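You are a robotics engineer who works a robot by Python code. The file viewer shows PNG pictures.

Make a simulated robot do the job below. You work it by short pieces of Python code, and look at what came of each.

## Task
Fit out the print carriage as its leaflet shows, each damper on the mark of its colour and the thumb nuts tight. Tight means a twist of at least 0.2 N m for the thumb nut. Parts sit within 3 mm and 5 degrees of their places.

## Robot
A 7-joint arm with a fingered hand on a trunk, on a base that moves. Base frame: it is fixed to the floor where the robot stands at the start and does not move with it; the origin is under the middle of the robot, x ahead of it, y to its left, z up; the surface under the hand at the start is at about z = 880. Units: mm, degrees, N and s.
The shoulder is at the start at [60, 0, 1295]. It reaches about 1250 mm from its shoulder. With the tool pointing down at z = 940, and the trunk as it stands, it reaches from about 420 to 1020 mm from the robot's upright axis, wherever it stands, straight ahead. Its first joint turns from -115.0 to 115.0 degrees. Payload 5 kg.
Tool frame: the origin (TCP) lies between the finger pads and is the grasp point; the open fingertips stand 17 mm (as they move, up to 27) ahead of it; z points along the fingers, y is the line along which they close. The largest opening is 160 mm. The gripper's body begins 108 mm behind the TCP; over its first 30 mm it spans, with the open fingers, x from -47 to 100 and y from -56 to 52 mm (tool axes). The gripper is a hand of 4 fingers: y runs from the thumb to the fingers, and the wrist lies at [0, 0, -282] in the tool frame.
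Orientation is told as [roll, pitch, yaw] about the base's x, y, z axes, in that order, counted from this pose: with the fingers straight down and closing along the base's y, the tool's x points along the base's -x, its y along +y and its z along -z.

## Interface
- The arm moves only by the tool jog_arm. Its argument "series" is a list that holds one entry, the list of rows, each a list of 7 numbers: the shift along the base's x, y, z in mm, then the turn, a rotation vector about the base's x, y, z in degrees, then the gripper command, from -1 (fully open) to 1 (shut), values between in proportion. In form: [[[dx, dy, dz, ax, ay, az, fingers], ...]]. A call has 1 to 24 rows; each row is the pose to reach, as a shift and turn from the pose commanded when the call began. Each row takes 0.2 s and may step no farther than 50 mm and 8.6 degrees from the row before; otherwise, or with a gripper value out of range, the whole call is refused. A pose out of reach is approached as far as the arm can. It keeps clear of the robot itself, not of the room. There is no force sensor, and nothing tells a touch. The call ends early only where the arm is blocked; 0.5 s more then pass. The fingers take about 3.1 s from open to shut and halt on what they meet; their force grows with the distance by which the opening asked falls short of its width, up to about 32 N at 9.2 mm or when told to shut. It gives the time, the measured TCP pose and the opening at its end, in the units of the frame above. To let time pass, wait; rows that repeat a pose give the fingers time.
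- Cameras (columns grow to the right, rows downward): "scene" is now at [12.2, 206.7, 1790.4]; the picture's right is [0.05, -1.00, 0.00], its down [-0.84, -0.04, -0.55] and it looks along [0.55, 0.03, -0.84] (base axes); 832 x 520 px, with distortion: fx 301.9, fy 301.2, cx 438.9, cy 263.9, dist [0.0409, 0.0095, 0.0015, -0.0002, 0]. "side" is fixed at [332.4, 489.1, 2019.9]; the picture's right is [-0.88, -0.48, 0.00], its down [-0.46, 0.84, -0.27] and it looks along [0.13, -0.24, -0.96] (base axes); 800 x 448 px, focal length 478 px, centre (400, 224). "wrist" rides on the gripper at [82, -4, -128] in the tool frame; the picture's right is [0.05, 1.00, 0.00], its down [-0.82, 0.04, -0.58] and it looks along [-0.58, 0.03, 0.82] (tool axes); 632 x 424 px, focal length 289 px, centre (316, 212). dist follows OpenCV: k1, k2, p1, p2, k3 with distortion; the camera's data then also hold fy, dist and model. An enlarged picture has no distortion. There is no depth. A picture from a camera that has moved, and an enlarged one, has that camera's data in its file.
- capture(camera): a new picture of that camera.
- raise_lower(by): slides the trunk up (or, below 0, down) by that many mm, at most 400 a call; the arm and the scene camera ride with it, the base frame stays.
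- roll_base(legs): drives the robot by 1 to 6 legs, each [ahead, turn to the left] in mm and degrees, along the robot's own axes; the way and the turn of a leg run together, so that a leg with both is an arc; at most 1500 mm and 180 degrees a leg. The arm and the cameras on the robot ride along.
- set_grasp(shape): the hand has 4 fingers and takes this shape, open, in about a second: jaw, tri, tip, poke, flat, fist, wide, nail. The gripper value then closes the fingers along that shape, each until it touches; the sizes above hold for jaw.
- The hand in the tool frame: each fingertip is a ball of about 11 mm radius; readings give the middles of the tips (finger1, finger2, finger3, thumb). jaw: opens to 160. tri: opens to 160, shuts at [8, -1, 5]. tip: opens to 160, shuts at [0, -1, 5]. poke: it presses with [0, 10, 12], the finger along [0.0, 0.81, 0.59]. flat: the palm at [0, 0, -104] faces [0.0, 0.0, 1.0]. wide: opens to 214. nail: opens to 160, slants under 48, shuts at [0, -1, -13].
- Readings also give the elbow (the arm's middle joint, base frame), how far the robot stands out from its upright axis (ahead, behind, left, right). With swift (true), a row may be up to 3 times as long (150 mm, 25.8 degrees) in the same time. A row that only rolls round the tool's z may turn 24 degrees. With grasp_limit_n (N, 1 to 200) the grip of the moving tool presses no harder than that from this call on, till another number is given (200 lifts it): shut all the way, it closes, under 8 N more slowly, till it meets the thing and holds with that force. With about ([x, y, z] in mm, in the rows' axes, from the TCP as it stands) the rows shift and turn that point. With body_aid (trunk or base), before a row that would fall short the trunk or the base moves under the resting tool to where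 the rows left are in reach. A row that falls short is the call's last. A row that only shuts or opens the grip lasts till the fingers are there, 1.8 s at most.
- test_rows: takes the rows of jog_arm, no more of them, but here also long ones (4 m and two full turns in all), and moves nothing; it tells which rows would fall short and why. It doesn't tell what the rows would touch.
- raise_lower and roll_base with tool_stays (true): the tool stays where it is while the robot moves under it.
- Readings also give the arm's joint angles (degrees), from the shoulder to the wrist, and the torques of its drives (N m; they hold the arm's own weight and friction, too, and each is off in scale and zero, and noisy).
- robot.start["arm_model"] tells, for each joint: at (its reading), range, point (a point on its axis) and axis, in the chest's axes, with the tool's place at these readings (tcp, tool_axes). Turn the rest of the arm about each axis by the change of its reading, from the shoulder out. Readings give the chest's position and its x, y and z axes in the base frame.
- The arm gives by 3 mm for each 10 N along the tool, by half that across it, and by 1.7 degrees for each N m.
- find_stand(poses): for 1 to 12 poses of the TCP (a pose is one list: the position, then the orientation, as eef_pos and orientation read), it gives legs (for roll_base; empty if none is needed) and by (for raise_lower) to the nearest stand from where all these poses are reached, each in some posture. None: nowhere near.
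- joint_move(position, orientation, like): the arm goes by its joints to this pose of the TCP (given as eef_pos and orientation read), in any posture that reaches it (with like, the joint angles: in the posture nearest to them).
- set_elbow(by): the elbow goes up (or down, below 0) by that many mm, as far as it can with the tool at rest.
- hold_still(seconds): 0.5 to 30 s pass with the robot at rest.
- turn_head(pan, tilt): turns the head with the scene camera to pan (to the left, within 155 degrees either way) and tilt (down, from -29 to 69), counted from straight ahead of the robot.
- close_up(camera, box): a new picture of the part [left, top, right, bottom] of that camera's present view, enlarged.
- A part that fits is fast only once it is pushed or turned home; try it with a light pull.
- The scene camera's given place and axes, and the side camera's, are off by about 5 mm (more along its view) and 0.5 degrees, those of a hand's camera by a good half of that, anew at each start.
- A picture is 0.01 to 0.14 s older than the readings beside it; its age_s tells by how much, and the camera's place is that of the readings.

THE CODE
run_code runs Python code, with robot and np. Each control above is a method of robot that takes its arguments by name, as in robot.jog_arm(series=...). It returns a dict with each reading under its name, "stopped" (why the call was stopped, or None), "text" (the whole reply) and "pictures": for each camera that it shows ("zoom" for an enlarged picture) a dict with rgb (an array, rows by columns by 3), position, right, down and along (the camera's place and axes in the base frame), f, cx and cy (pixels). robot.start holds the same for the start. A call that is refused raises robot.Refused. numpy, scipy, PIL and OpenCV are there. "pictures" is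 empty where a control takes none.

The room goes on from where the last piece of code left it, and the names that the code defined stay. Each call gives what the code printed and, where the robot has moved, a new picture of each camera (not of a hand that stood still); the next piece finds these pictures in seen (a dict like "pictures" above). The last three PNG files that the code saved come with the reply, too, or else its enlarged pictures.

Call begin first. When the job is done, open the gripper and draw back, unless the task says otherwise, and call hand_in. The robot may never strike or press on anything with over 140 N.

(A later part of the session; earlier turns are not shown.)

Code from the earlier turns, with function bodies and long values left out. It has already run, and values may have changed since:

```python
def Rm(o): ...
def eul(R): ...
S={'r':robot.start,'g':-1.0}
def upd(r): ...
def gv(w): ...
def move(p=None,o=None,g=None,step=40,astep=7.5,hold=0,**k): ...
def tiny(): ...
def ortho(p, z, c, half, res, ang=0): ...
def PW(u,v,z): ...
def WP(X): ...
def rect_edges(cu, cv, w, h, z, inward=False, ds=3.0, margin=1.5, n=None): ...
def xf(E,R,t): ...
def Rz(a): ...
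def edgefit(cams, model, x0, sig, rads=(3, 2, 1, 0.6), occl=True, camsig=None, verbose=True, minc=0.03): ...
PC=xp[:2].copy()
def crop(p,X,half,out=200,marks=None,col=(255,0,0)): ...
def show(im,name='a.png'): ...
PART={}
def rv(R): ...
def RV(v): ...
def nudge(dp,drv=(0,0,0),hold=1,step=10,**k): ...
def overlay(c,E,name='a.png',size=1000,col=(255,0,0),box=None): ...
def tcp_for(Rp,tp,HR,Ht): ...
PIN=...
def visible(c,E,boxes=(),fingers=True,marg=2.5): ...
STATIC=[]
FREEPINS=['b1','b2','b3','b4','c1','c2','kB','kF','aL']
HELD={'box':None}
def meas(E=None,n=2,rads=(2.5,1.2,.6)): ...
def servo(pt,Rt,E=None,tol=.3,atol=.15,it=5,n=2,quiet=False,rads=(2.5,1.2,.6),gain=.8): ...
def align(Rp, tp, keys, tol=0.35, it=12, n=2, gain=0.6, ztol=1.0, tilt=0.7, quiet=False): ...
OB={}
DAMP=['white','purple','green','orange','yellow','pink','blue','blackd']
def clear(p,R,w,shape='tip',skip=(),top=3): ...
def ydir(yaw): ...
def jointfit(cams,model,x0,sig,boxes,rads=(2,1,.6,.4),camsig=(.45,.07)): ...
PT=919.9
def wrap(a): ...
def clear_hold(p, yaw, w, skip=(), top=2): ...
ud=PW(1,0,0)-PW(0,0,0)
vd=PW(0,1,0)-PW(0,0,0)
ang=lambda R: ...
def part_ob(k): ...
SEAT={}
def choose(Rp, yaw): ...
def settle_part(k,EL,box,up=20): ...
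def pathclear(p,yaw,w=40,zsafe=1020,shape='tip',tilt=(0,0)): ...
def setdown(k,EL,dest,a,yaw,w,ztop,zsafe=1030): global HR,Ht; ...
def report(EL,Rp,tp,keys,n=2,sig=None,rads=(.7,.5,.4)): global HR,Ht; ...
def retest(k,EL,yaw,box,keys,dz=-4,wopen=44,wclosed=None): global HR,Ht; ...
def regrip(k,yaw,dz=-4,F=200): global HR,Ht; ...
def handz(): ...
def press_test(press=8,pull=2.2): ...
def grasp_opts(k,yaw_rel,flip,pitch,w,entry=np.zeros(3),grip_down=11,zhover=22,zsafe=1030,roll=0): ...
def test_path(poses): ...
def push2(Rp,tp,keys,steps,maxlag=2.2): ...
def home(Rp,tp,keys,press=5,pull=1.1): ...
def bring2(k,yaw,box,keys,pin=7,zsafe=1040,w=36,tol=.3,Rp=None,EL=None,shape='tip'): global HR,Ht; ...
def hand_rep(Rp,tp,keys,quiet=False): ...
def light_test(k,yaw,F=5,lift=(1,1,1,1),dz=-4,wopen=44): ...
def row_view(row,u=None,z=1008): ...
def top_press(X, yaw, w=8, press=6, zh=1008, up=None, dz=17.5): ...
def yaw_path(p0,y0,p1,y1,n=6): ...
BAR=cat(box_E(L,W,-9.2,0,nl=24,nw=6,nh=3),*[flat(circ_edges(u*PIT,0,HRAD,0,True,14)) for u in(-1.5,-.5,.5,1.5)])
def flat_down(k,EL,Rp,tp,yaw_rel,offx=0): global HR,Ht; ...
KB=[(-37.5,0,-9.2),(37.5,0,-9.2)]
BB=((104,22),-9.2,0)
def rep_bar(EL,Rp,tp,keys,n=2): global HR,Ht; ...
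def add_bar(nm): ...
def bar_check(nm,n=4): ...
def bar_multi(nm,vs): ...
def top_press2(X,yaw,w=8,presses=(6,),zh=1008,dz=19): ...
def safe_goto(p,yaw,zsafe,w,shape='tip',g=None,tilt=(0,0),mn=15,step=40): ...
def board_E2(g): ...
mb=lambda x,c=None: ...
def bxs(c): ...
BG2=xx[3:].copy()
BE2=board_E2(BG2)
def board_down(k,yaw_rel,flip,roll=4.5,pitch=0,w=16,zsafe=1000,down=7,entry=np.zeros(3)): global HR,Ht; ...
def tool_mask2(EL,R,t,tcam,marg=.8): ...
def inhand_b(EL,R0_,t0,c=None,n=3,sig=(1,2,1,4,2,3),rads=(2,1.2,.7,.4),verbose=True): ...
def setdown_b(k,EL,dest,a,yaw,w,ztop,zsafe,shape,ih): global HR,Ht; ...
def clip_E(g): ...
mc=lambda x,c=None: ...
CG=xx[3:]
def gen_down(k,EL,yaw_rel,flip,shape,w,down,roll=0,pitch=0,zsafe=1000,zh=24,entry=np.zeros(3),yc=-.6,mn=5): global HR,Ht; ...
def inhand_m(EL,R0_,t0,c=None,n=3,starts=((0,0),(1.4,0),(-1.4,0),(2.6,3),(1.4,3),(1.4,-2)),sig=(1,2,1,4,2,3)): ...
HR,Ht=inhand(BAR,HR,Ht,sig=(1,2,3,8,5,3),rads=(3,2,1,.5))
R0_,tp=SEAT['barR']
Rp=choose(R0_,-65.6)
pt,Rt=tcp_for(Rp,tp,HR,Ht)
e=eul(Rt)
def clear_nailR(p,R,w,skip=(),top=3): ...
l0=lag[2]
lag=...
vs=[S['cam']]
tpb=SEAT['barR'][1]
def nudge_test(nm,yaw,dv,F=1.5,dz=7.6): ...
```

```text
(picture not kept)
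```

```python
tiny()
nudge_test('barR',-65.6,-.1)
safe_goto(np.r_[SEAT['barR'][1][:2],1030],24.4,1030,27,'tip',g=gv(27),mn=10)
top_press2(SEAT['barR'][1],24.4,w=27,presses=(7,11),zh=1022)
move(np.r_[S['cp'][:2],1030],g=gv(70),hold=4); bar_check('barR')
```

```text
clear path (36.0, 'barR') down (20.1, 'barR') up (36.0, 'barR')
[(0.4, 'green'), (0.4, 'purple'), (18.9, 'white'), (19.2, 'orange')]
at [-0.06  0.26  7.76]
barR [-0.21  1.06] dz 0.34 rot -0.03 54 1.00
18.4 [[  0.1  21.1   6.6]
 [  0.4 -21.2   4.3]]
barR [0.09 1.09] dz 0.20 rot -0.02 43 1.00
barR [-0.22  1.  ] dz 0.35 rot 0.01 54 1.00
barR [-0.03  1.04] dz 0.33 rot 0.01 54 1.00
clear path (30.5, 'white') down (30.5, 'white') up (34.6, 'barR')
touch at 18.996937974453886 lag 1.9 (free -0.9)
pressed [ 0.84  0.2  -0.33] lag 5.8 w 27.1
pressed [ 1.01  0.24 -1.57] lag 8.9 w 31.5
barR [-0.05  0.86] dz 0.48 rot -0.09 31 1.00
at 2181 s; pictures: scene, wrist, side, t.png
```

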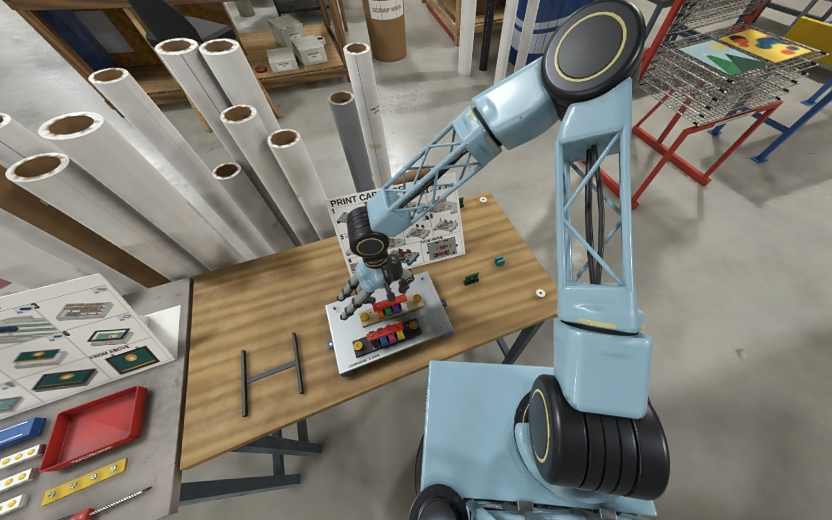

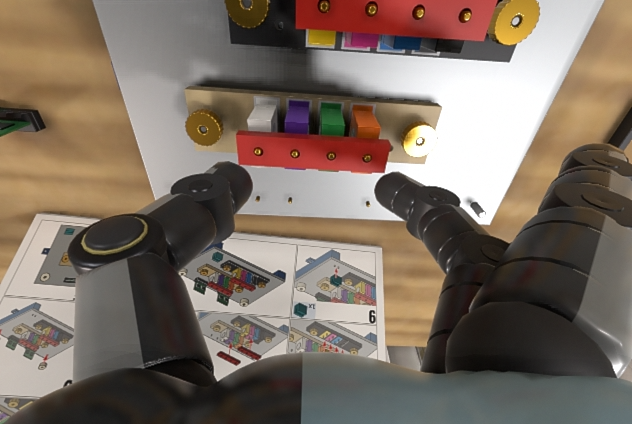

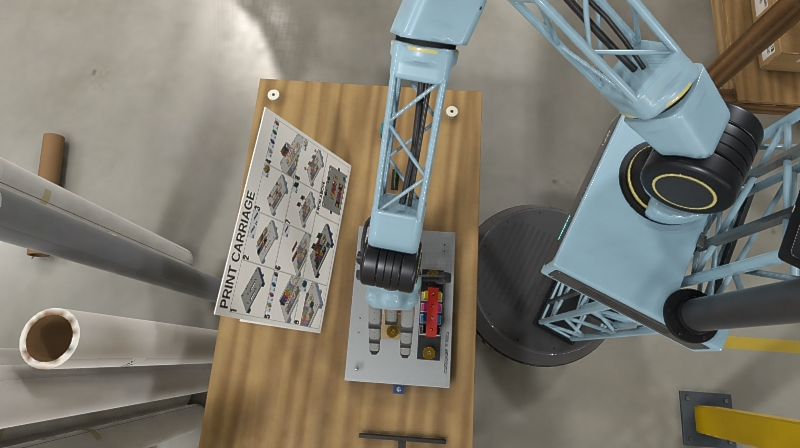

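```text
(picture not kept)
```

```python
tiny()
nudge_test('barR',-65.6,-.9)
safe_goto(np.r_[SEAT['barR'][1][:2],1030],24.4,1030,27,'tip',g=gv(27),mn=10)
top_press2(SEAT['barR'][1],24.4,w=27,presses=(7,11),zh=1022)
move(np.r_[S['cp'][:2],1030],g=gv(36),hold=2)
print('--- after press')
nudge_test('barR',-65.6,.1)
```

```text
clear path (29.9, 'white') down (19.7, 'barR') up (99, '')
[(0.1, 'green'), (0.2, 'purple'), (19.1, 'white'), (19.3, 'orange')]
at [ 0.18 -0.61  7.72]
barR [-0.29  1.  ] dz 0.47 rot -0.01 54 1.00
19.5 [[ -0.5  19.6   6.9]
 [  0.  -23.3   4.2]]
barR [ 0.05 -0.51] dz 0.15 rot 0.04 44 1.00
barR [-0.22 -0.69] dz 0.33 rot 0.04 54 1.00
barR [-0.11 -0.67] dz 0.23 rot 0.03 54 1.00
clear path (30.5, 'white') down (30.5, 'white') up (34.5, 'barR')
touch at 19.082262822909684 lag 2.4 (free -0.6)
pressed [ 0.45 -0.59 -0.88] lag 5.4 w 28.3
pressed [ 0.42 -0.61 -1.31] lag 10.0 w 29.6
--- after press
clear path (29.9, 'white') down (20.2, 'barR') up (99, '')
[(0.3, 'purple'), (0.4, 'green'), (18.9, 'white'), (19.2, 'orange')]
at [-0.8   0.62  7.63]
barR [-0.23 -0.6 ] dz 0.33 rot 0.08 54 0.98
16.0 [[ -0.5  19.7   6.9]
 [ -0.1 -22.1   5.5]]
barR [-0.11  0.87] dz 0.18 rot 0.05 42 0.98
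barR [-0.29  0.83] dz 0.41 rot 0.06 54 0.98
barR [-0.09  0.88] dz 0.41 rot 0.05 54 1.00
at 2228 s; pictures: scene, wrist, side, t.png
```

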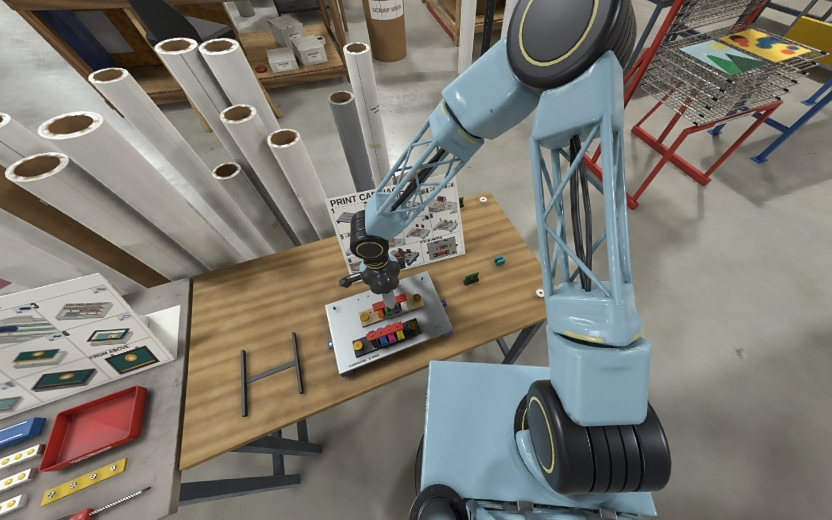

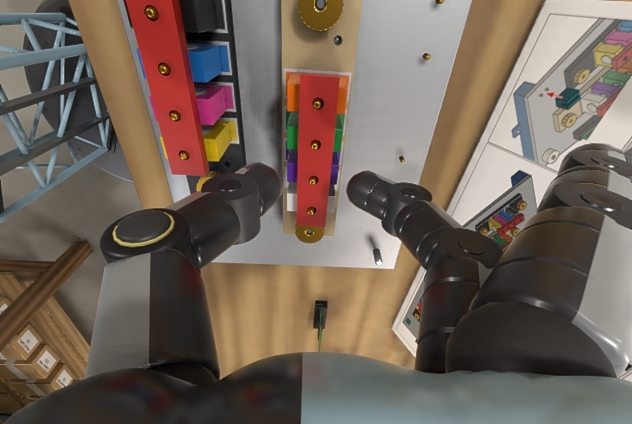

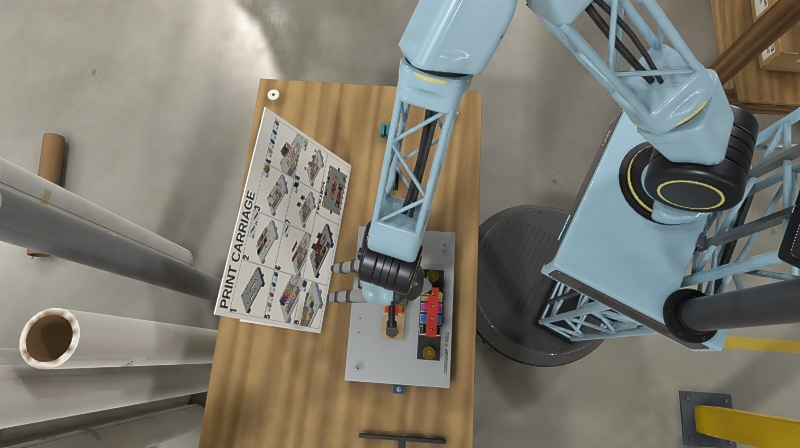

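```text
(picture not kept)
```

```python
tiny()
def centre_bar(nm,yaw,dz=7.6):
    R0_,tp=SEAT[nm]; Rt=Rm([0,0,yaw]); pt=tp+[0,0,dz]
    safe_goto(pt+[0,0,25],yaw,1012,36,'tip',g=gv(36),mn=10)
    servo(pt+[0,0,8],Rt,tol=.5,atol=.6,it=4,quiet=True); nudge([0,0,-8],step=4); servo(pt,Rt,tol=.4,atol=.6,it=5,quiet=True)
    move(g=1,hold=10,grasp_limit_n=1.5)
    for i in range(10):
        xx=bar_check(nm,2)
        if np.linalg.norm(xx[:2])<.25: break
        nudge([-xx[0]*.5,-xx[1]*.5,0])
    move(g=gv(36),hold=4); nudge([0,0,30],step=10); return bar_check(nm,4)
xx=centre_bar('barR',-65.6)
```

```text
clear path (20.1, 'barR') down (19.9, 'barR') up (99, '')
barR [-0.33  0.79] dz 0.44 rot 0.07 43 0.95
barR [ 0.13 -0.07] dz 0.32 rot 0.05 44 1.00
barR [0.17 0.04] dz 0.33 rot 0.01 54 1.00
at 2242 s; pictures: scene, wrist, side, t.png
```

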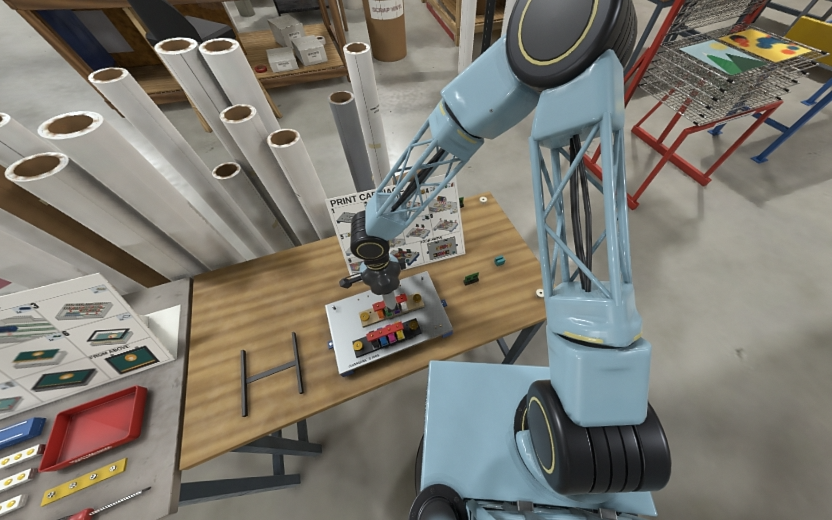

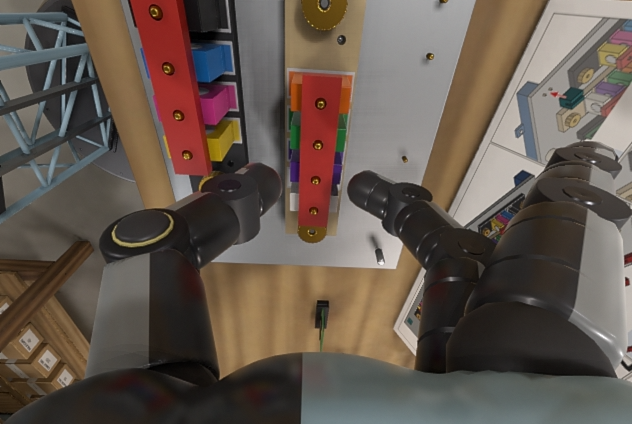

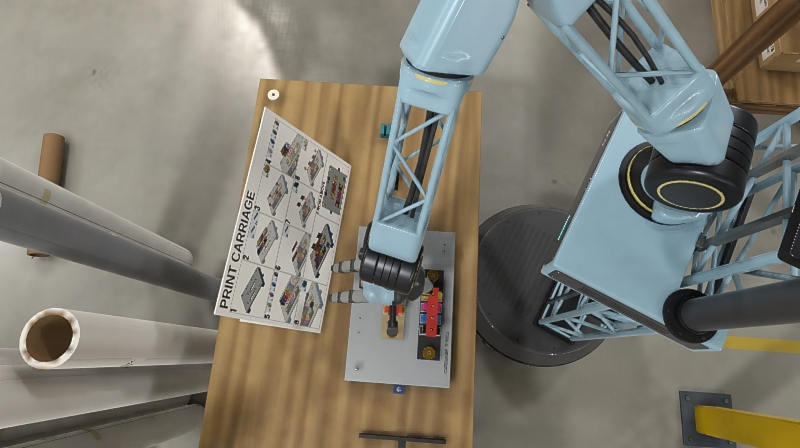

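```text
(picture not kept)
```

```python
tiny()
safe_goto(np.r_[SEAT['barR'][1][:2],1030],24.4,1030,27,'tip',g=gv(27),mn=10)
move(hold=1,grasp_limit_n=200)
top_press2(SEAT['barR'][1],24.4,w=27,presses=(7,12),zh=1022)
move(np.r_[S['cp'][:2],1030],g=gv(36),hold=2)
print('--- after press')
nudge_test('barR',-65.6,1.2)
```

```text
clear path (30.5, 'white') down (30.5, 'white') up (34.5, 'barR')
touch at 18.94103731244411 lag 0.7 (free -1.3)
pressed [-0.66  1.01 -1.27] lag 4.5 w 25.6
pressed [-2.2   1.01 -0.82] lag 11.2 w 27.8
--- after press
clear path (29.9, 'white') down (19.7, 'barR') up (99, '')
[(-0.1, 'purple'), (-0.0, 'green'), (18.7, 'white'), (19.0, 'orange')]
at [0.21 1.49 7.55]
barR [-0.59 -0.07] dz 0.24 rot -0.07 54 1.00
19.8 [[  0.4  19.7   6. ]
 [  0.2 -22.9   3.7]]
barR [-0.29  0.36] dz 0.16 rot 0.09 43 1.00
barR [-0.63  0.18] dz 0.26 rot 0.08 54 1.00
barR [-0.56  0.32] dz 0.37 rot 0.05 54 1.00
at 2272 s; pictures: scene, wrist, side, t.png
```

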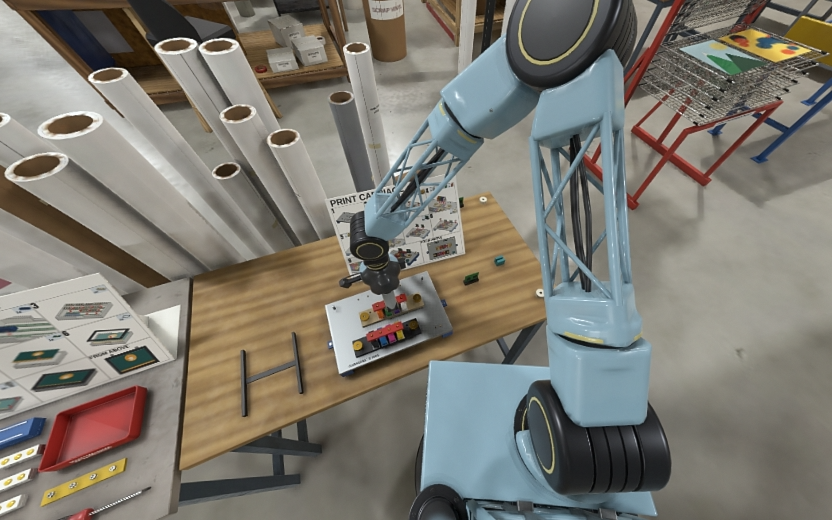

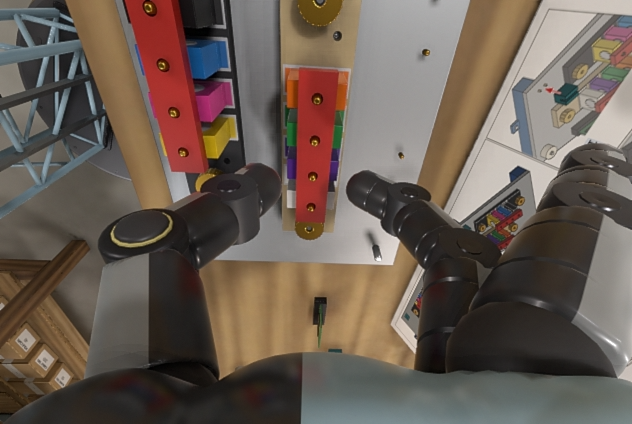

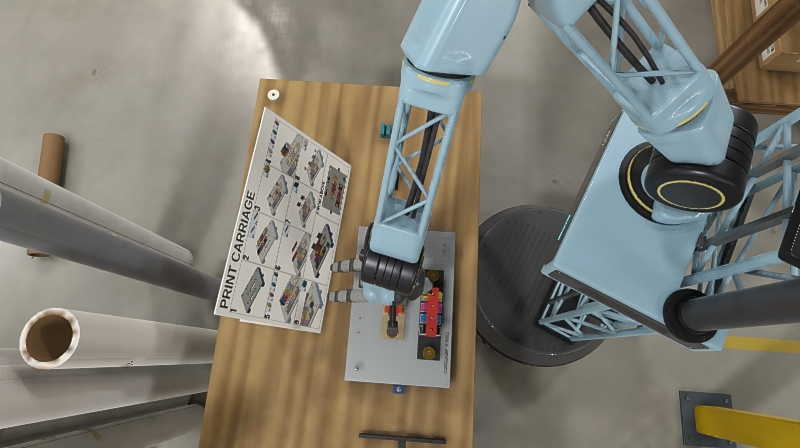

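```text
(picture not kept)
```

```python
tiny()
TOP2=rect_edges(0,0,35.8,15.8,0,n=(36,12))
def damper_check(vs):
    for k in DAMP:
        R0_,tp=SEAT[k]; tp=np.r_[tp[:2],969.4]; oth=[b for b in STATIC if np.linalg.norm(b[1][:2]-tp[:2])>5]; out=[]
        for c in vs:
            Ew=visible(c,xf(TOP2,R0_,tp),oth); ELv=xf((Ew[0]-tp,Ew[1],Ew[2]),R0_.T,np.zeros(3))
            keep=np.abs(ELv[0][:,0])>12.5; ELv=tuple(a[keep] for a in ELv)
            if len(ELv[0])<25: continue
            m=lambda x: xf(ELv,Rz(x[2])@R0_,tp+[x[0],x[1],x[3]])
            xx,inf=edgefit([c],m,np.zeros(4),[1.5,1.5,2,.05],rads=(1.2,.8,.5),verbose=False)
            if inf['n']>15: out.append([*WP(np.r_[xx[:2]+PC,0])[:2],xx[2],inf['n'],inf['inl']])
        print(k,np.array(out).round(2).tolist())
vs=[]
safe_goto(PW(19.7,16.7+60,1025),24.4,1025,90,g=gv(90),mn=10); meas(n=4); vs.append(S['cam'])
safe_goto(PW(-19.3,-65.7+60,1025),24.4,1025,90,g=gv(90),mn=10); meas(n=4); vs.append(S['cam'])
damper_check(vs)
show(np.vstack([ortho(vs[0],969.4,SEAT['barR'][1],(60,25),.12,24.4)[0],ortho(vs[1],969.4,SEAT['barF'][1],(60,25),.12,24.4)[0]]))
```

```text
clear path (25.0, 'white') down (51.0, 'barR') up (30.2, 'barF')
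clear path (25.0, 'white') down (29.0, 'barR') up (99, '')
white [[0.14, 0.23, 0.16, 20.0, 1.0]]
purple [[0.06, 0.0, 0.16, 20.0, 1.0]]
green [[-0.15, 0.07, -0.43, 20.0, 1.0]]
orange [[-0.14, 0.13, 0.44, 20.0, 1.0]]
yellow [[0.09, -0.35, -0.26, 20.0, 1.0]]
pink [[0.09, 0.14, -0.04, 20.0, 1.0]]
blue [[-0.19, -0.13, 0.02, 20.0, 1.0]]
blackd [[-0.06, 0.0, -0.95, 20.0, 1.0]]
at 2277 s; pictures: scene, wrist, side, t.png, a.png
```

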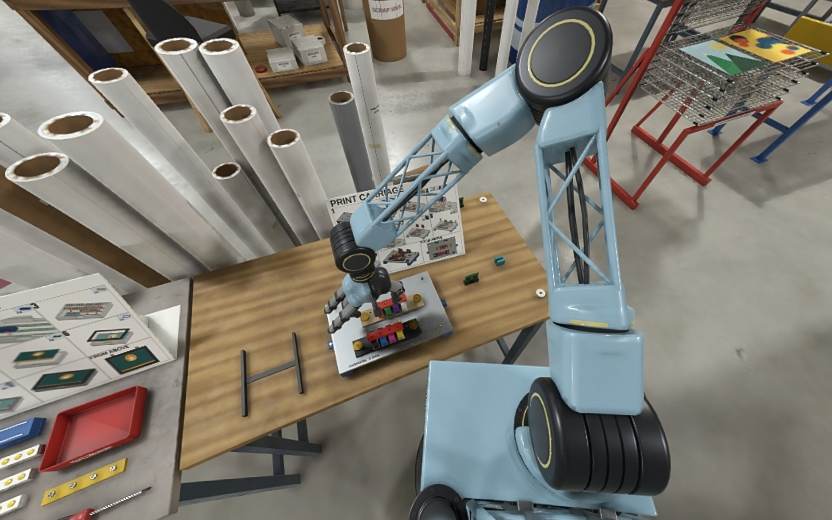

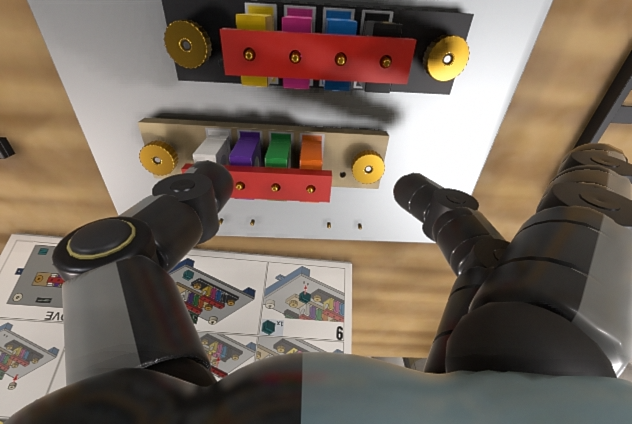

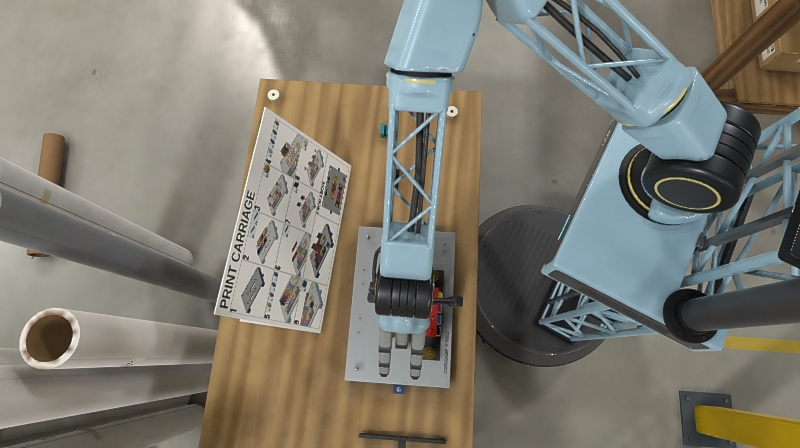

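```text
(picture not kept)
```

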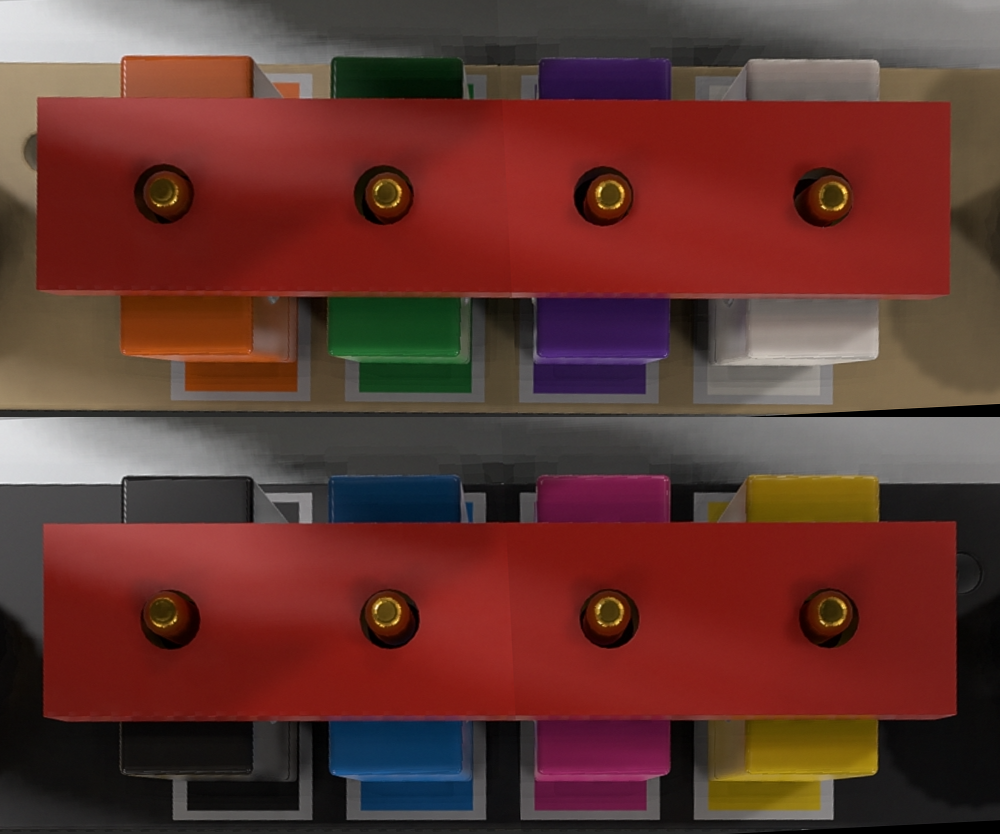

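```python
tiny()
print(PIN,FREEPINS)
def pair_seat(a,b,h):
    A=PW(*PIN[a][:2],0); B=PW(*PIN[b][:2],0); d=A-B; print('pitch',np.linalg.norm(d)); return (Rz(np.degrees(np.arctan2(d[1],d[0]))),np.r_[((A+B)/2)[:2],PT+h])
SEAT['boardL']=pair_seat('b1','b2',BG2[4]); SEAT['boardR']=pair_seat('b3','b4',BG2[4]); SEAT['clip']=pair_seat('c1','c2',CG[2])
for k in ('boardL','boardR','clip'): print(k,WP(SEAT[k][1]),ang(SEAT[k][0]))
safe_goto(PW(300,0,1040),113.8,1040,90,mn=15)
upd(robot.set_grasp(shape='jaw')); S['g']=-1; move(g=gv(16),hold=4)
gen_down('board1',BE2,0,0,'jaw',16,7.5,roll=6.2,zsafe=1000,yc=.1)
def board_grip():
    global HR,Ht
    move(g=gv(7),hold=3,grasp_limit_n=5); move(g=1,hold=8,grasp_limit_n=5); move(g=1,hold=4,grasp_limit_n=20); upd(robot.hold_still(seconds=1.5)); nudge([0,0,12],step=6)
    HR,Ht=inhand_m(BE2,HR,Ht,n=4,starts=((0,0),(1.4,1.7),(-1.4,-1.7),(.7,0),(-.7,0)))
board_grip(); del OB['board1']
im=overlay(S['tcam'],S['hE'],box=(.4,.25,.6,.6),size=600)
```

```text
{'sBL': (-64.85, 16.85, 3, 24), 'sBR': (np.float64(104.98978291375805), np.float64(16.652566964877145), np.float64(2.923838656388091), 24), 'sFL': (np.float64(-104.78335126239114), np.float64(-65.13109890113275), np.float64(3.003484162251743), 24), 'sFR': (np.float64(65.01398214839398), np.float64(-65.22322996828287), np.float64(2.98208407894668), 24), 'kB': (-45.92, 28.82, 1.88, 7), 'kF': (45.68, -52.93, 1.94, 7), 'aL': (np.float64(-147.65346493301493), np.float64(89.69687595505793), np.float64(3.898068387407319), 18), 'aR': (np.float64(147.97685535336106), np.float64(89.5415666845364), np.float64(3.900087334156474), 18), 'b1': (np.float64(-70.78528487790697), np.float64(92.65363386006919), np.float64(1.881510194169032), 7), 'b2': (np.float64(-38.833909826071206), np.float64(92.60512177143053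), np.float64(1.9119370614539974), 7), 'b3': (np.float64(39.09779316760923), np.float64(92.56376630705437), np.float64(1.9152986119114614), 7), 'b4': (np.float64(71.03761370504624), np.float64(92.55466518838827), np.float64(1.9071425523775047), 7), 'c1': (np.float64(126.92915861504538), np.float64(-90.22624961915871), np.float64(1.8994991468525078), 7), 'c2': (np.float64(142.91253506008755), np.float64(-90.23677100172713), np.float64(1.9053315512132099), 7)} ['b1', 'b2', 'b3', 'b4', 'c1', 'c2', 'aL', 'aR']
pitch 31.95141188000657
pitch 31.93982183409989
pitch 15.983379907998756
boardL [-54.81  92.63 969.51] 114.51352913774583
boardR [ 55.07  92.56 969.51] 114.58419562641204
clip [134.92 -90.23 945.87] 114.56280571287472
clear path (41.4, 'white') down (93.4, 'board1') up (43.6, 'barR')
yaw 113.8 grasp clear [(72.2, 'leaflet'), (82.5, 'foot'), (85.2, 'clip')]
clear path (52.7, 'board1') down (10.8, 'board1') up (99, '')
centred 1 [-0.49 -0.51  0.09] dyaw 0.1 part [546.98 119.98 929.77] inl 0.85
centred 3 [-0.31  0.03 -0.06] dyaw 0.0 part [547.42 119.53 929.81] inl 0.87
[-0.15  1.17 -2.37] [ 6.03 -0.24 -0.07]
in hand [ 0.12  1.6  -3.79] eul [ 7.05 -0.4  -0.23] n 65 inl 0.97
at 2300 s; pictures: scene, wrist, side, t.png, a.png
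```

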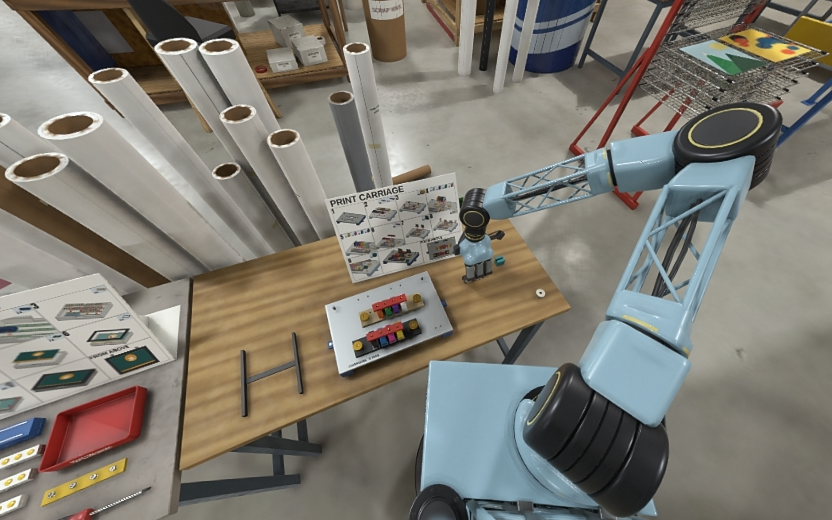

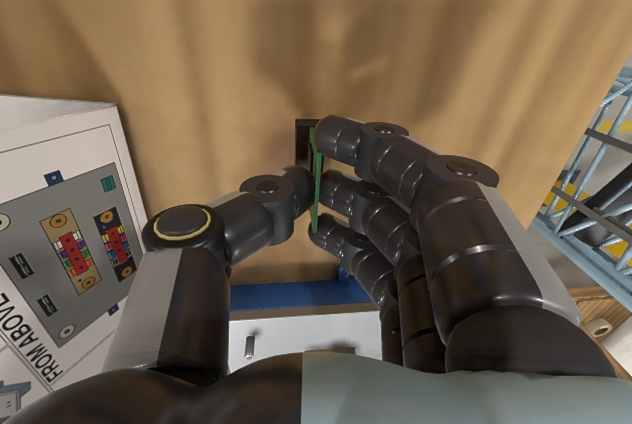

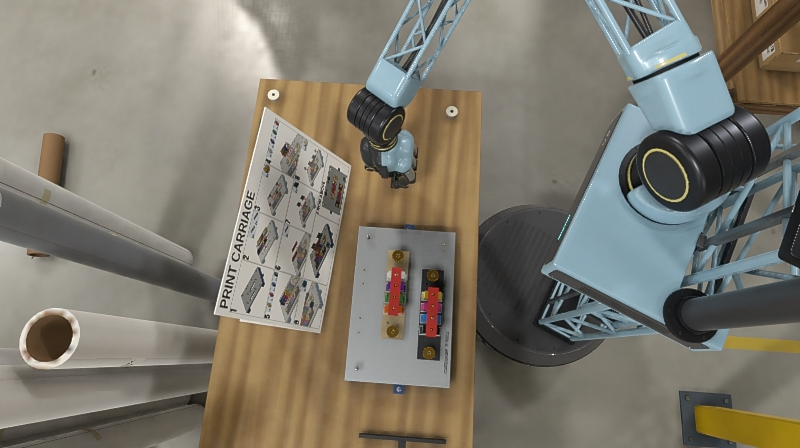

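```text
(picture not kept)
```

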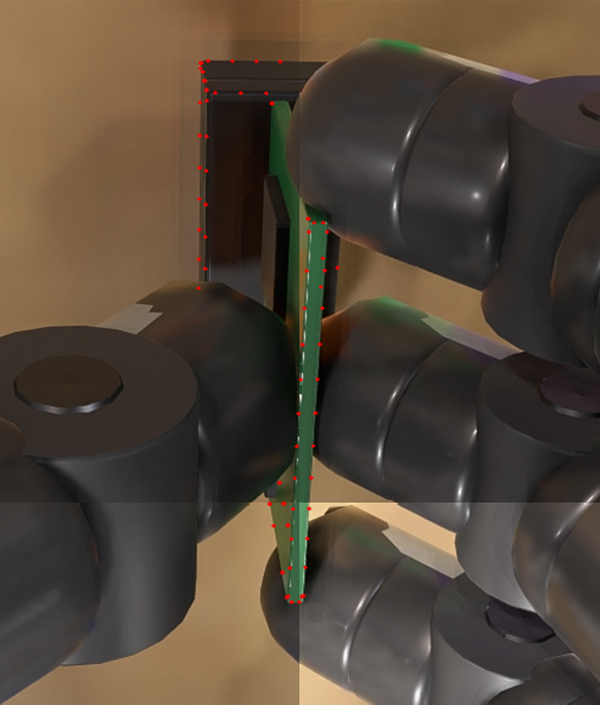

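```python
tiny()
KBD=[(-16,0,-BG2[4]),(16,0,-BG2[4])]; BBD=((52,18),-BG2[4],0)
def rep_b(EL,Rp,tp,keys,n=3,sig=(.7,.7,.7,2,1.5,1),rads=(1.2,.7,.4)):
    global HR,Ht
    p,R=meas(None,n); R2,t2=inhand_b(EL,HR,Ht,c=S['cam'],verbose=False,sig=sig,rads=rads)
    keys=np.array(keys,float); e=(p+(t2+keys@R2.T)@R.T)-(tp+keys@Rp.T); ea=WP(e+[*PC,0])
    print('off',ea.ravel(),'rot',rv(R@R2@Rp.T).round(1),'Ht',t2,'lag %.1f'%(p-S['cp'])[2],'inl %.2f %.2f'%(S['inf']['inl'],S['hinf']['inl']),S['hinf']['n'])
    HR,Ht=R2,t2; return ea,p-S['cp']
def board_bring(nm,yaw=114.4):
    global HR,Ht
    R0_,tp=SEAT[nm]; Rp=choose(R0_,yaw); HELD['box']=BBD
    pt,Rt=tcp_for(Rp,tp+[0,0,18],HR,Ht); e=eul(Rt); e[2]=yaw+wrap(e[2]-yaw); print('at seat',clear(pt-[0,0,18],Rt,16,'jaw'))
    safe_goto(pt,e[2],1045,4,'jaw',tilt=e[:2],mn=12,step=30)
    HR,Ht=inhand_m(BE2,HR,Ht,n=4,starts=((0,0),(.7,1),(-.7,-1)),sig=(.7,1,.7,3,2,2))
    align(Rp,tp+[0,0,12],KBD,tol=.8,it=3,quiet=True); align(Rp,tp+[0,0,8.5],KBD,tol=.3,ztol=.7,it=10)
    return Rp,tp
Rp,tp=board_bring('boardL')
ea,lag=rep_b(BE2,Rp,tp,KBD); l0=lag[2]
for d in [1.5,1.5,1.5,1.5,2,2,1.5,1.5]:
    H0=Ht.copy(); nudge([0,0,-d]); ea,lag=rep_b(BE2,Rp,tp,KBD)
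    if lag[2]>l0+2 or np.linalg.norm(Ht-H0)>1 or abs(ea[0,2]-ea[1,2])>2: break
im=overlay(S['tcam'],S['hE'],box=(.35,.2,.65,.6),size=700)
```

```text
at seat [(14.6, 'orange'), (18.6, 'barR'), (23.9, 'plate')]
clear path (56.5, 'barR') down (29.6, 'orange') up (90.2, 'leaflet')
in hand [ 0.2   1.45 -3.98] eul [ 7.01 -0.32 -0.51] n 67 inl 0.99
align 10 it False err [-0.35  0.18  0.01 -0.27  0.22  0.1 ] rot [ 0.15  0.08 -0.17] n 154 inl 1.00
off [0.64 0.14 8.79 0.64 0.16 8.5 ] rot [-0.5 -0.1 -0. ] Ht [ 0.25  1.38 -4.19] lag -1.1 inl 0.98 1.00 66
off [ 0.11 -0.42  7.56  0.11 -0.4   7.24] rot [-0.5 -0.3 -0. ] Ht [ 0.28  1.41 -4.27] lag -0.9 inl 0.99 1.00 69
off [ 0.07 -0.23  5.98  0.07 -0.24  5.67] rot [-0.5 -0.3  0. ] Ht [ 0.25  1.41 -4.2 ] lag -0.9 inl 0.99 1.00 69
off [ 0.54 -0.23  4.17  0.55 -0.23  3.87] rot [-0.5 -0.1 -0. ] Ht [ 0.28  1.38 -4.27] lag -1.3 inl 0.99 1.00 68
off [ 0.58 -0.16  2.76  0.58 -0.13  2.41] rot [-0.6 -0.1 -0.1] Ht [ 0.18  1.39 -4.19] lag -1.1 inl 0.98 0.99 69
off [0.18 0.1  1.4  0.18 0.14 1.1 ] rot [-0.5 -0.1 -0.1] Ht [ 0.18  1.41 -4.18] lag -0.4 inl 0.97 1.00 68
off [0.12 0.22 1.14 0.12 0.24 1.11] rot [-0.  -0.1 -0. ] Ht [ 0.31  1.6  -4.51] lag 1.1 inl 0.97 0.99 69
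at 2316 s; pictures: scene, wrist, side, t.png, a.png
```

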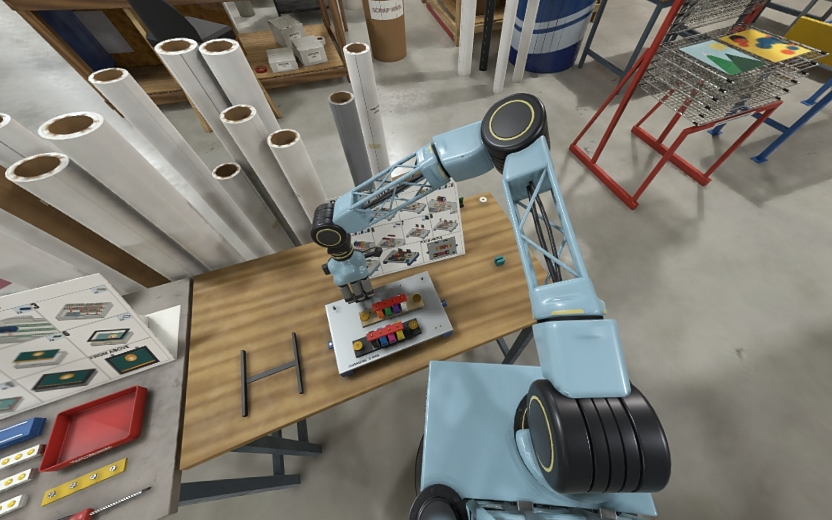

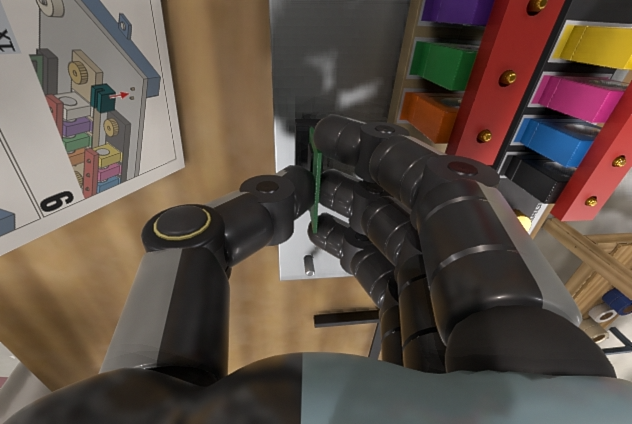

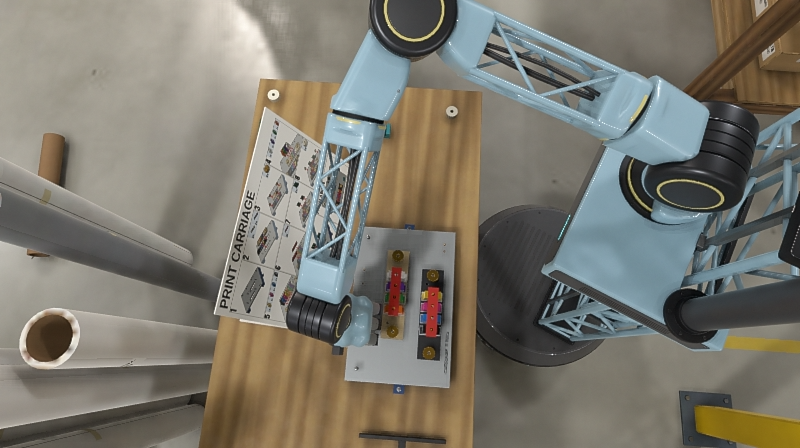

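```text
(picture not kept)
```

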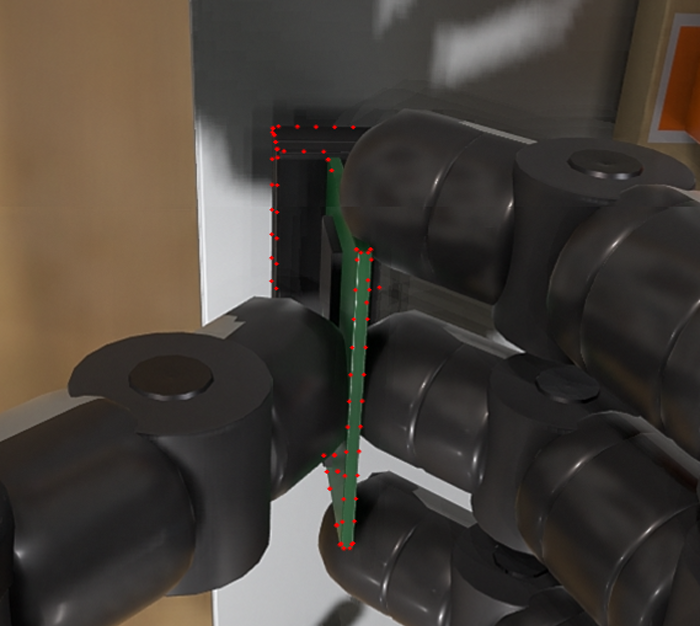

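```python
tiny()
for pr in (3.8,5.6):
    nudge([0,0,lag[2]-l0-pr-.3],hold=2); ea,lag=rep_b(BE2,Rp,tp,KBD)
nudge([0,0,lag[2]-l0-1]); ea,lag=rep_b(BE2,Rp,tp,KBD)
```

```text
off [0.1  0.31 1.34 0.1  0.33 1.24] rot [-0.1 -0.2 -0. ] Ht [ 0.29  1.71 -4.71] lag 3.0 inl 0.97 0.99 69
off [0.05 0.28 1.23 0.05 0.3  1.16] rot [-0.  -0.2 -0. ] Ht [ 0.35  1.74 -4.96] lag 4.5 inl 0.97 0.98 64
off [0.17 0.27 1.42 0.17 0.27 1.4 ] rot [ 0.  -0.2  0. ] Ht [ 0.49  1.62 -4.77] lag 0.4 inl 0.97 0.98 64
at 2318 s; pictures: scene, wrist, side, t.png
```

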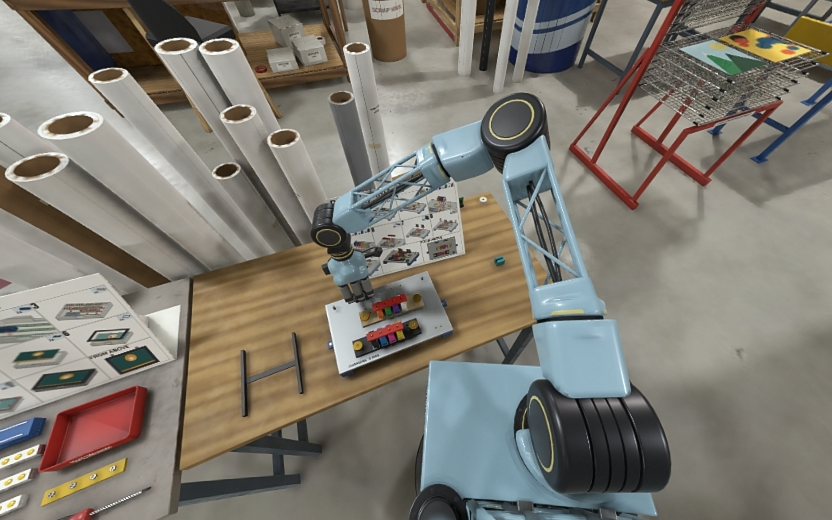

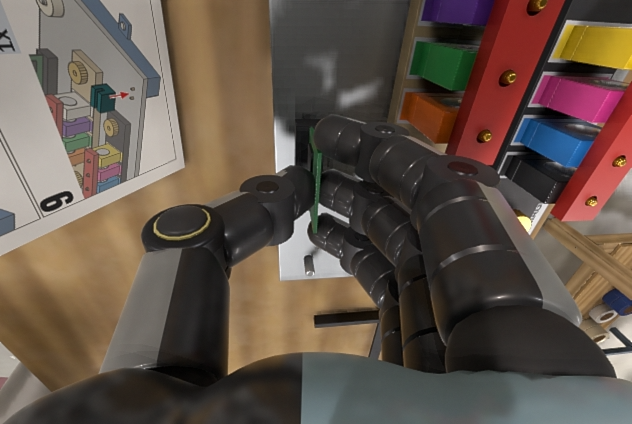

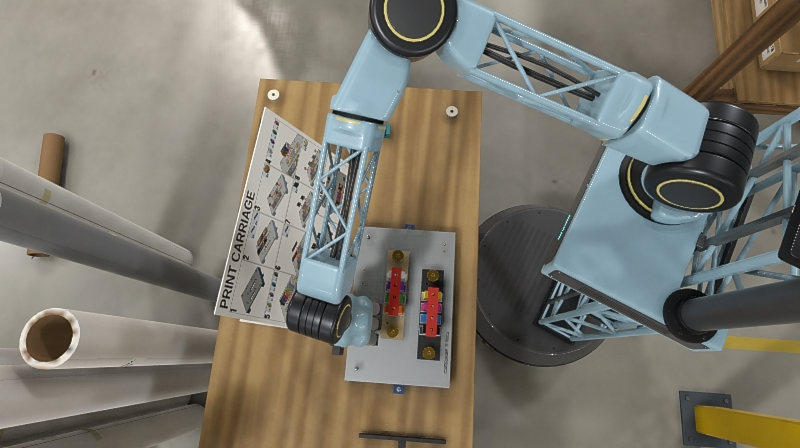

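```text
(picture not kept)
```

```python
tiny()
nudge([0,0,lag[2]-l0-.5]); move(g=gv(16),hold=3); HELD['box']=None; nudge([0,0,28],step=8)
def add_board(nm,pins):
    R0_,tp=SEAT[nm]; STATIC.append((R0_,tp,(52,18),-BG2[4],-37)); STATIC.append((R0_,tp,(50,5),-37,0)); PART[nm]=np.r_[tp,ang(R0_)]; part_ob(nm)
    for k in pins: FREEPINS.remove(k); OB.pop(k)
add_board('boardL',['b1','b2'])
def multi_fit(nm,EL,vs,own=()):
    R0_,tp=SEAT[nm]; oth=[b for b in STATIC if np.linalg.norm(b[1][:2]-tp[:2])>5]
    m=lambda x,c=None: xf(EL,RV(x[3:])@R0_,tp+x[:3])
    xx,cs,dc=jointfit(vs,m,np.zeros(6),[1.5,1.5,2,1.5,1.5,2],lambda c:oth,rads=(2,1.2,.7,.4),camsig=(.05,.01))
    print(nm,'off',WP(xx[:3]+[*PC,0]),'rot',xx[3:]); return xx,m(xx)
vs=[]; tp=SEAT['boardL'][1]
move(np.r_[S['cp'][:2],1012],[0,0,114.4],g=gv(90),hold=5); meas(n=4); vs.append(S['cam'])
safe_goto(PW(-55,85,1012),24.4,1012,90,'jaw',mn=8); meas(n=4); vs.append(S['cam'])
safe_goto(PW(-60,70,1012),-40,1012,90,'jaw',mn=8); meas(n=4); vs.append(S['cam'])
xx,E=multi_fit('boardL',BE2,vs)
show(np.hstack([crop(c,tp-[0,0,28],38,450) for c in vs]))
```

```text
clear path (15.6, 'barR') down (36.5, 'boardL') up (99, '')
clear path (13.2, 'orange') down (14.6, 'barR') up (99, '')
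med [0.07, 0.09, 0.06] inl [0.92, 0.94, 0.96]
boardL off [-0.17  0.01  0.84] rot [-0.1  -0.17 -0.14]
at 2330 s; pictures: scene, wrist, side, t.png, a.png
```

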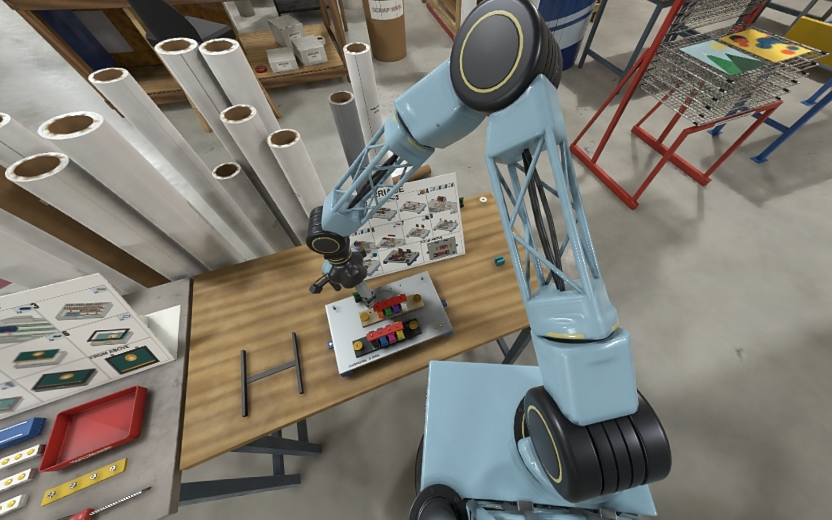

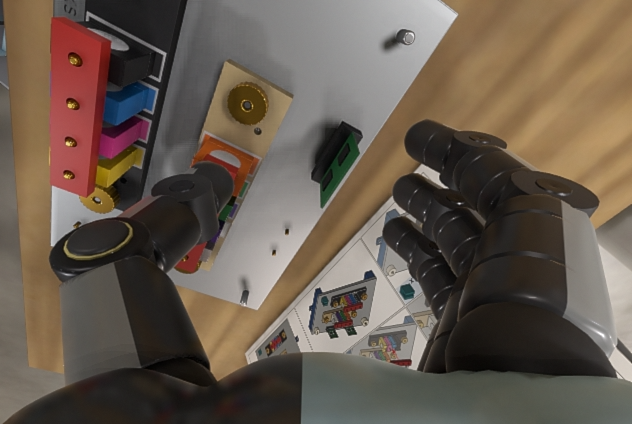

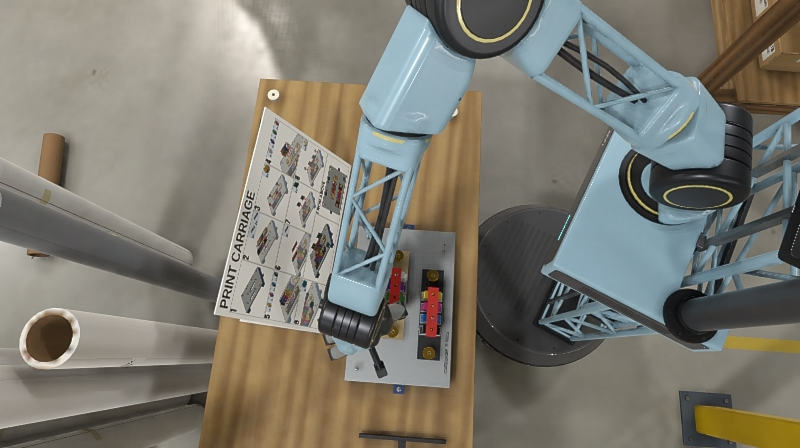

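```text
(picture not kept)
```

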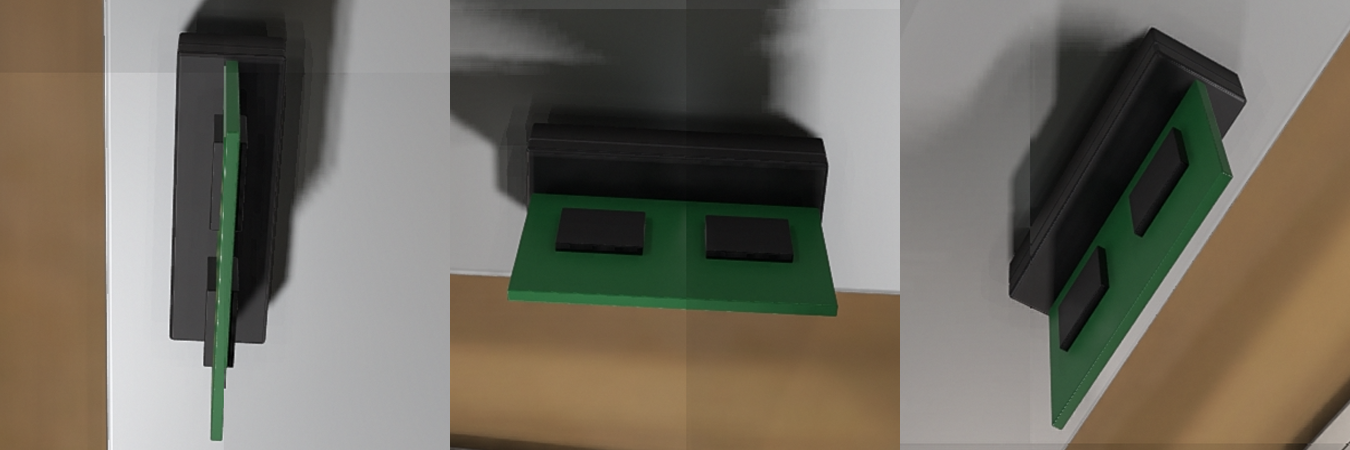

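```python
tiny()
x=PART['board2']; tp=np.array(x[:3])
for roll,pitch in ((6.2,0),(6.2,-8),(6.2,8)):
    R=Rm([roll,pitch,x[3]-180]); off=np.array([0,0,-7.5])-R@[0,.1,5]
    print(roll,pitch,[clear(tp+off+[0,0,h]+np.r_[np.array(ud)[:2]*du,0],R,16,'jaw',skip=['board2'],top=2) for h,du in ((0,0),(24,0),(60,0),(24,60),(90,80))])
R=Rm([7,0,-65.6]); print(clear(SEAT['boardR'][1]-[0,0,4],R,16,'jaw'))
c=S['cp']
print(test_path([(np.r_[c[:2],1050],[0,0,-40]),(PW(300,30,1050),[3,0,-65]),(PW(500,150,1020),[6,0,-65]),(PW(490,387,990),[6,0,-65]),(tp+[0,0,22],[6,0,-65]),(tp-[0,0,3],[6,0,-65])]))
```

```text
6.2 0 [[(31.3, 'leaflet'), (54.3, 'foot')], [(33.0, 'leaflet'), (69.1, 'foot')], [(18.2, 'leaflet'), (97.6, 'foot')], [(45.6, 'roller1'), (62.2, 'leaflet')], [(54.4, 'leaflet'), (103.8, 'roller1')]]
6.2 -8 [[(12.4, 'leaflet'), (54.6, 'foot')], [(17.8, 'leaflet'), (69.4, 'foot')], [(9.1, 'leaflet'), (97.8, 'foot')], [(49.5, 'roller1'), (57.4, 'leaflet')], [(43.7, 'leaflet'), (103.7, 'roller1')]]
6.2 8 [[(54.0, 'foot'), (55.5, 'leaflet')], [(45.7, 'leaflet'), (68.9, 'foot')], [(34.4, 'leaflet'), (97.4, 'foot')], [(41.9, 'roller1'), (66.0, 'leaflet')], [(70.3, 'leaflet'), (103.4, 'roller1')]]
[(7.8, 'barR'), (9.0, 'white'), (13.1, 'purple')]
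every row is in reach
fingertips at the last pose, as now bent (base frame): [[942.0, 226.0, 925.0], [955.0, 198.0, 925.0], [968.0, 171.0, 925.0], [854.0, 151.0, 916.0]]
at 2330 s; pictures: scene, wrist, side, t.png
```

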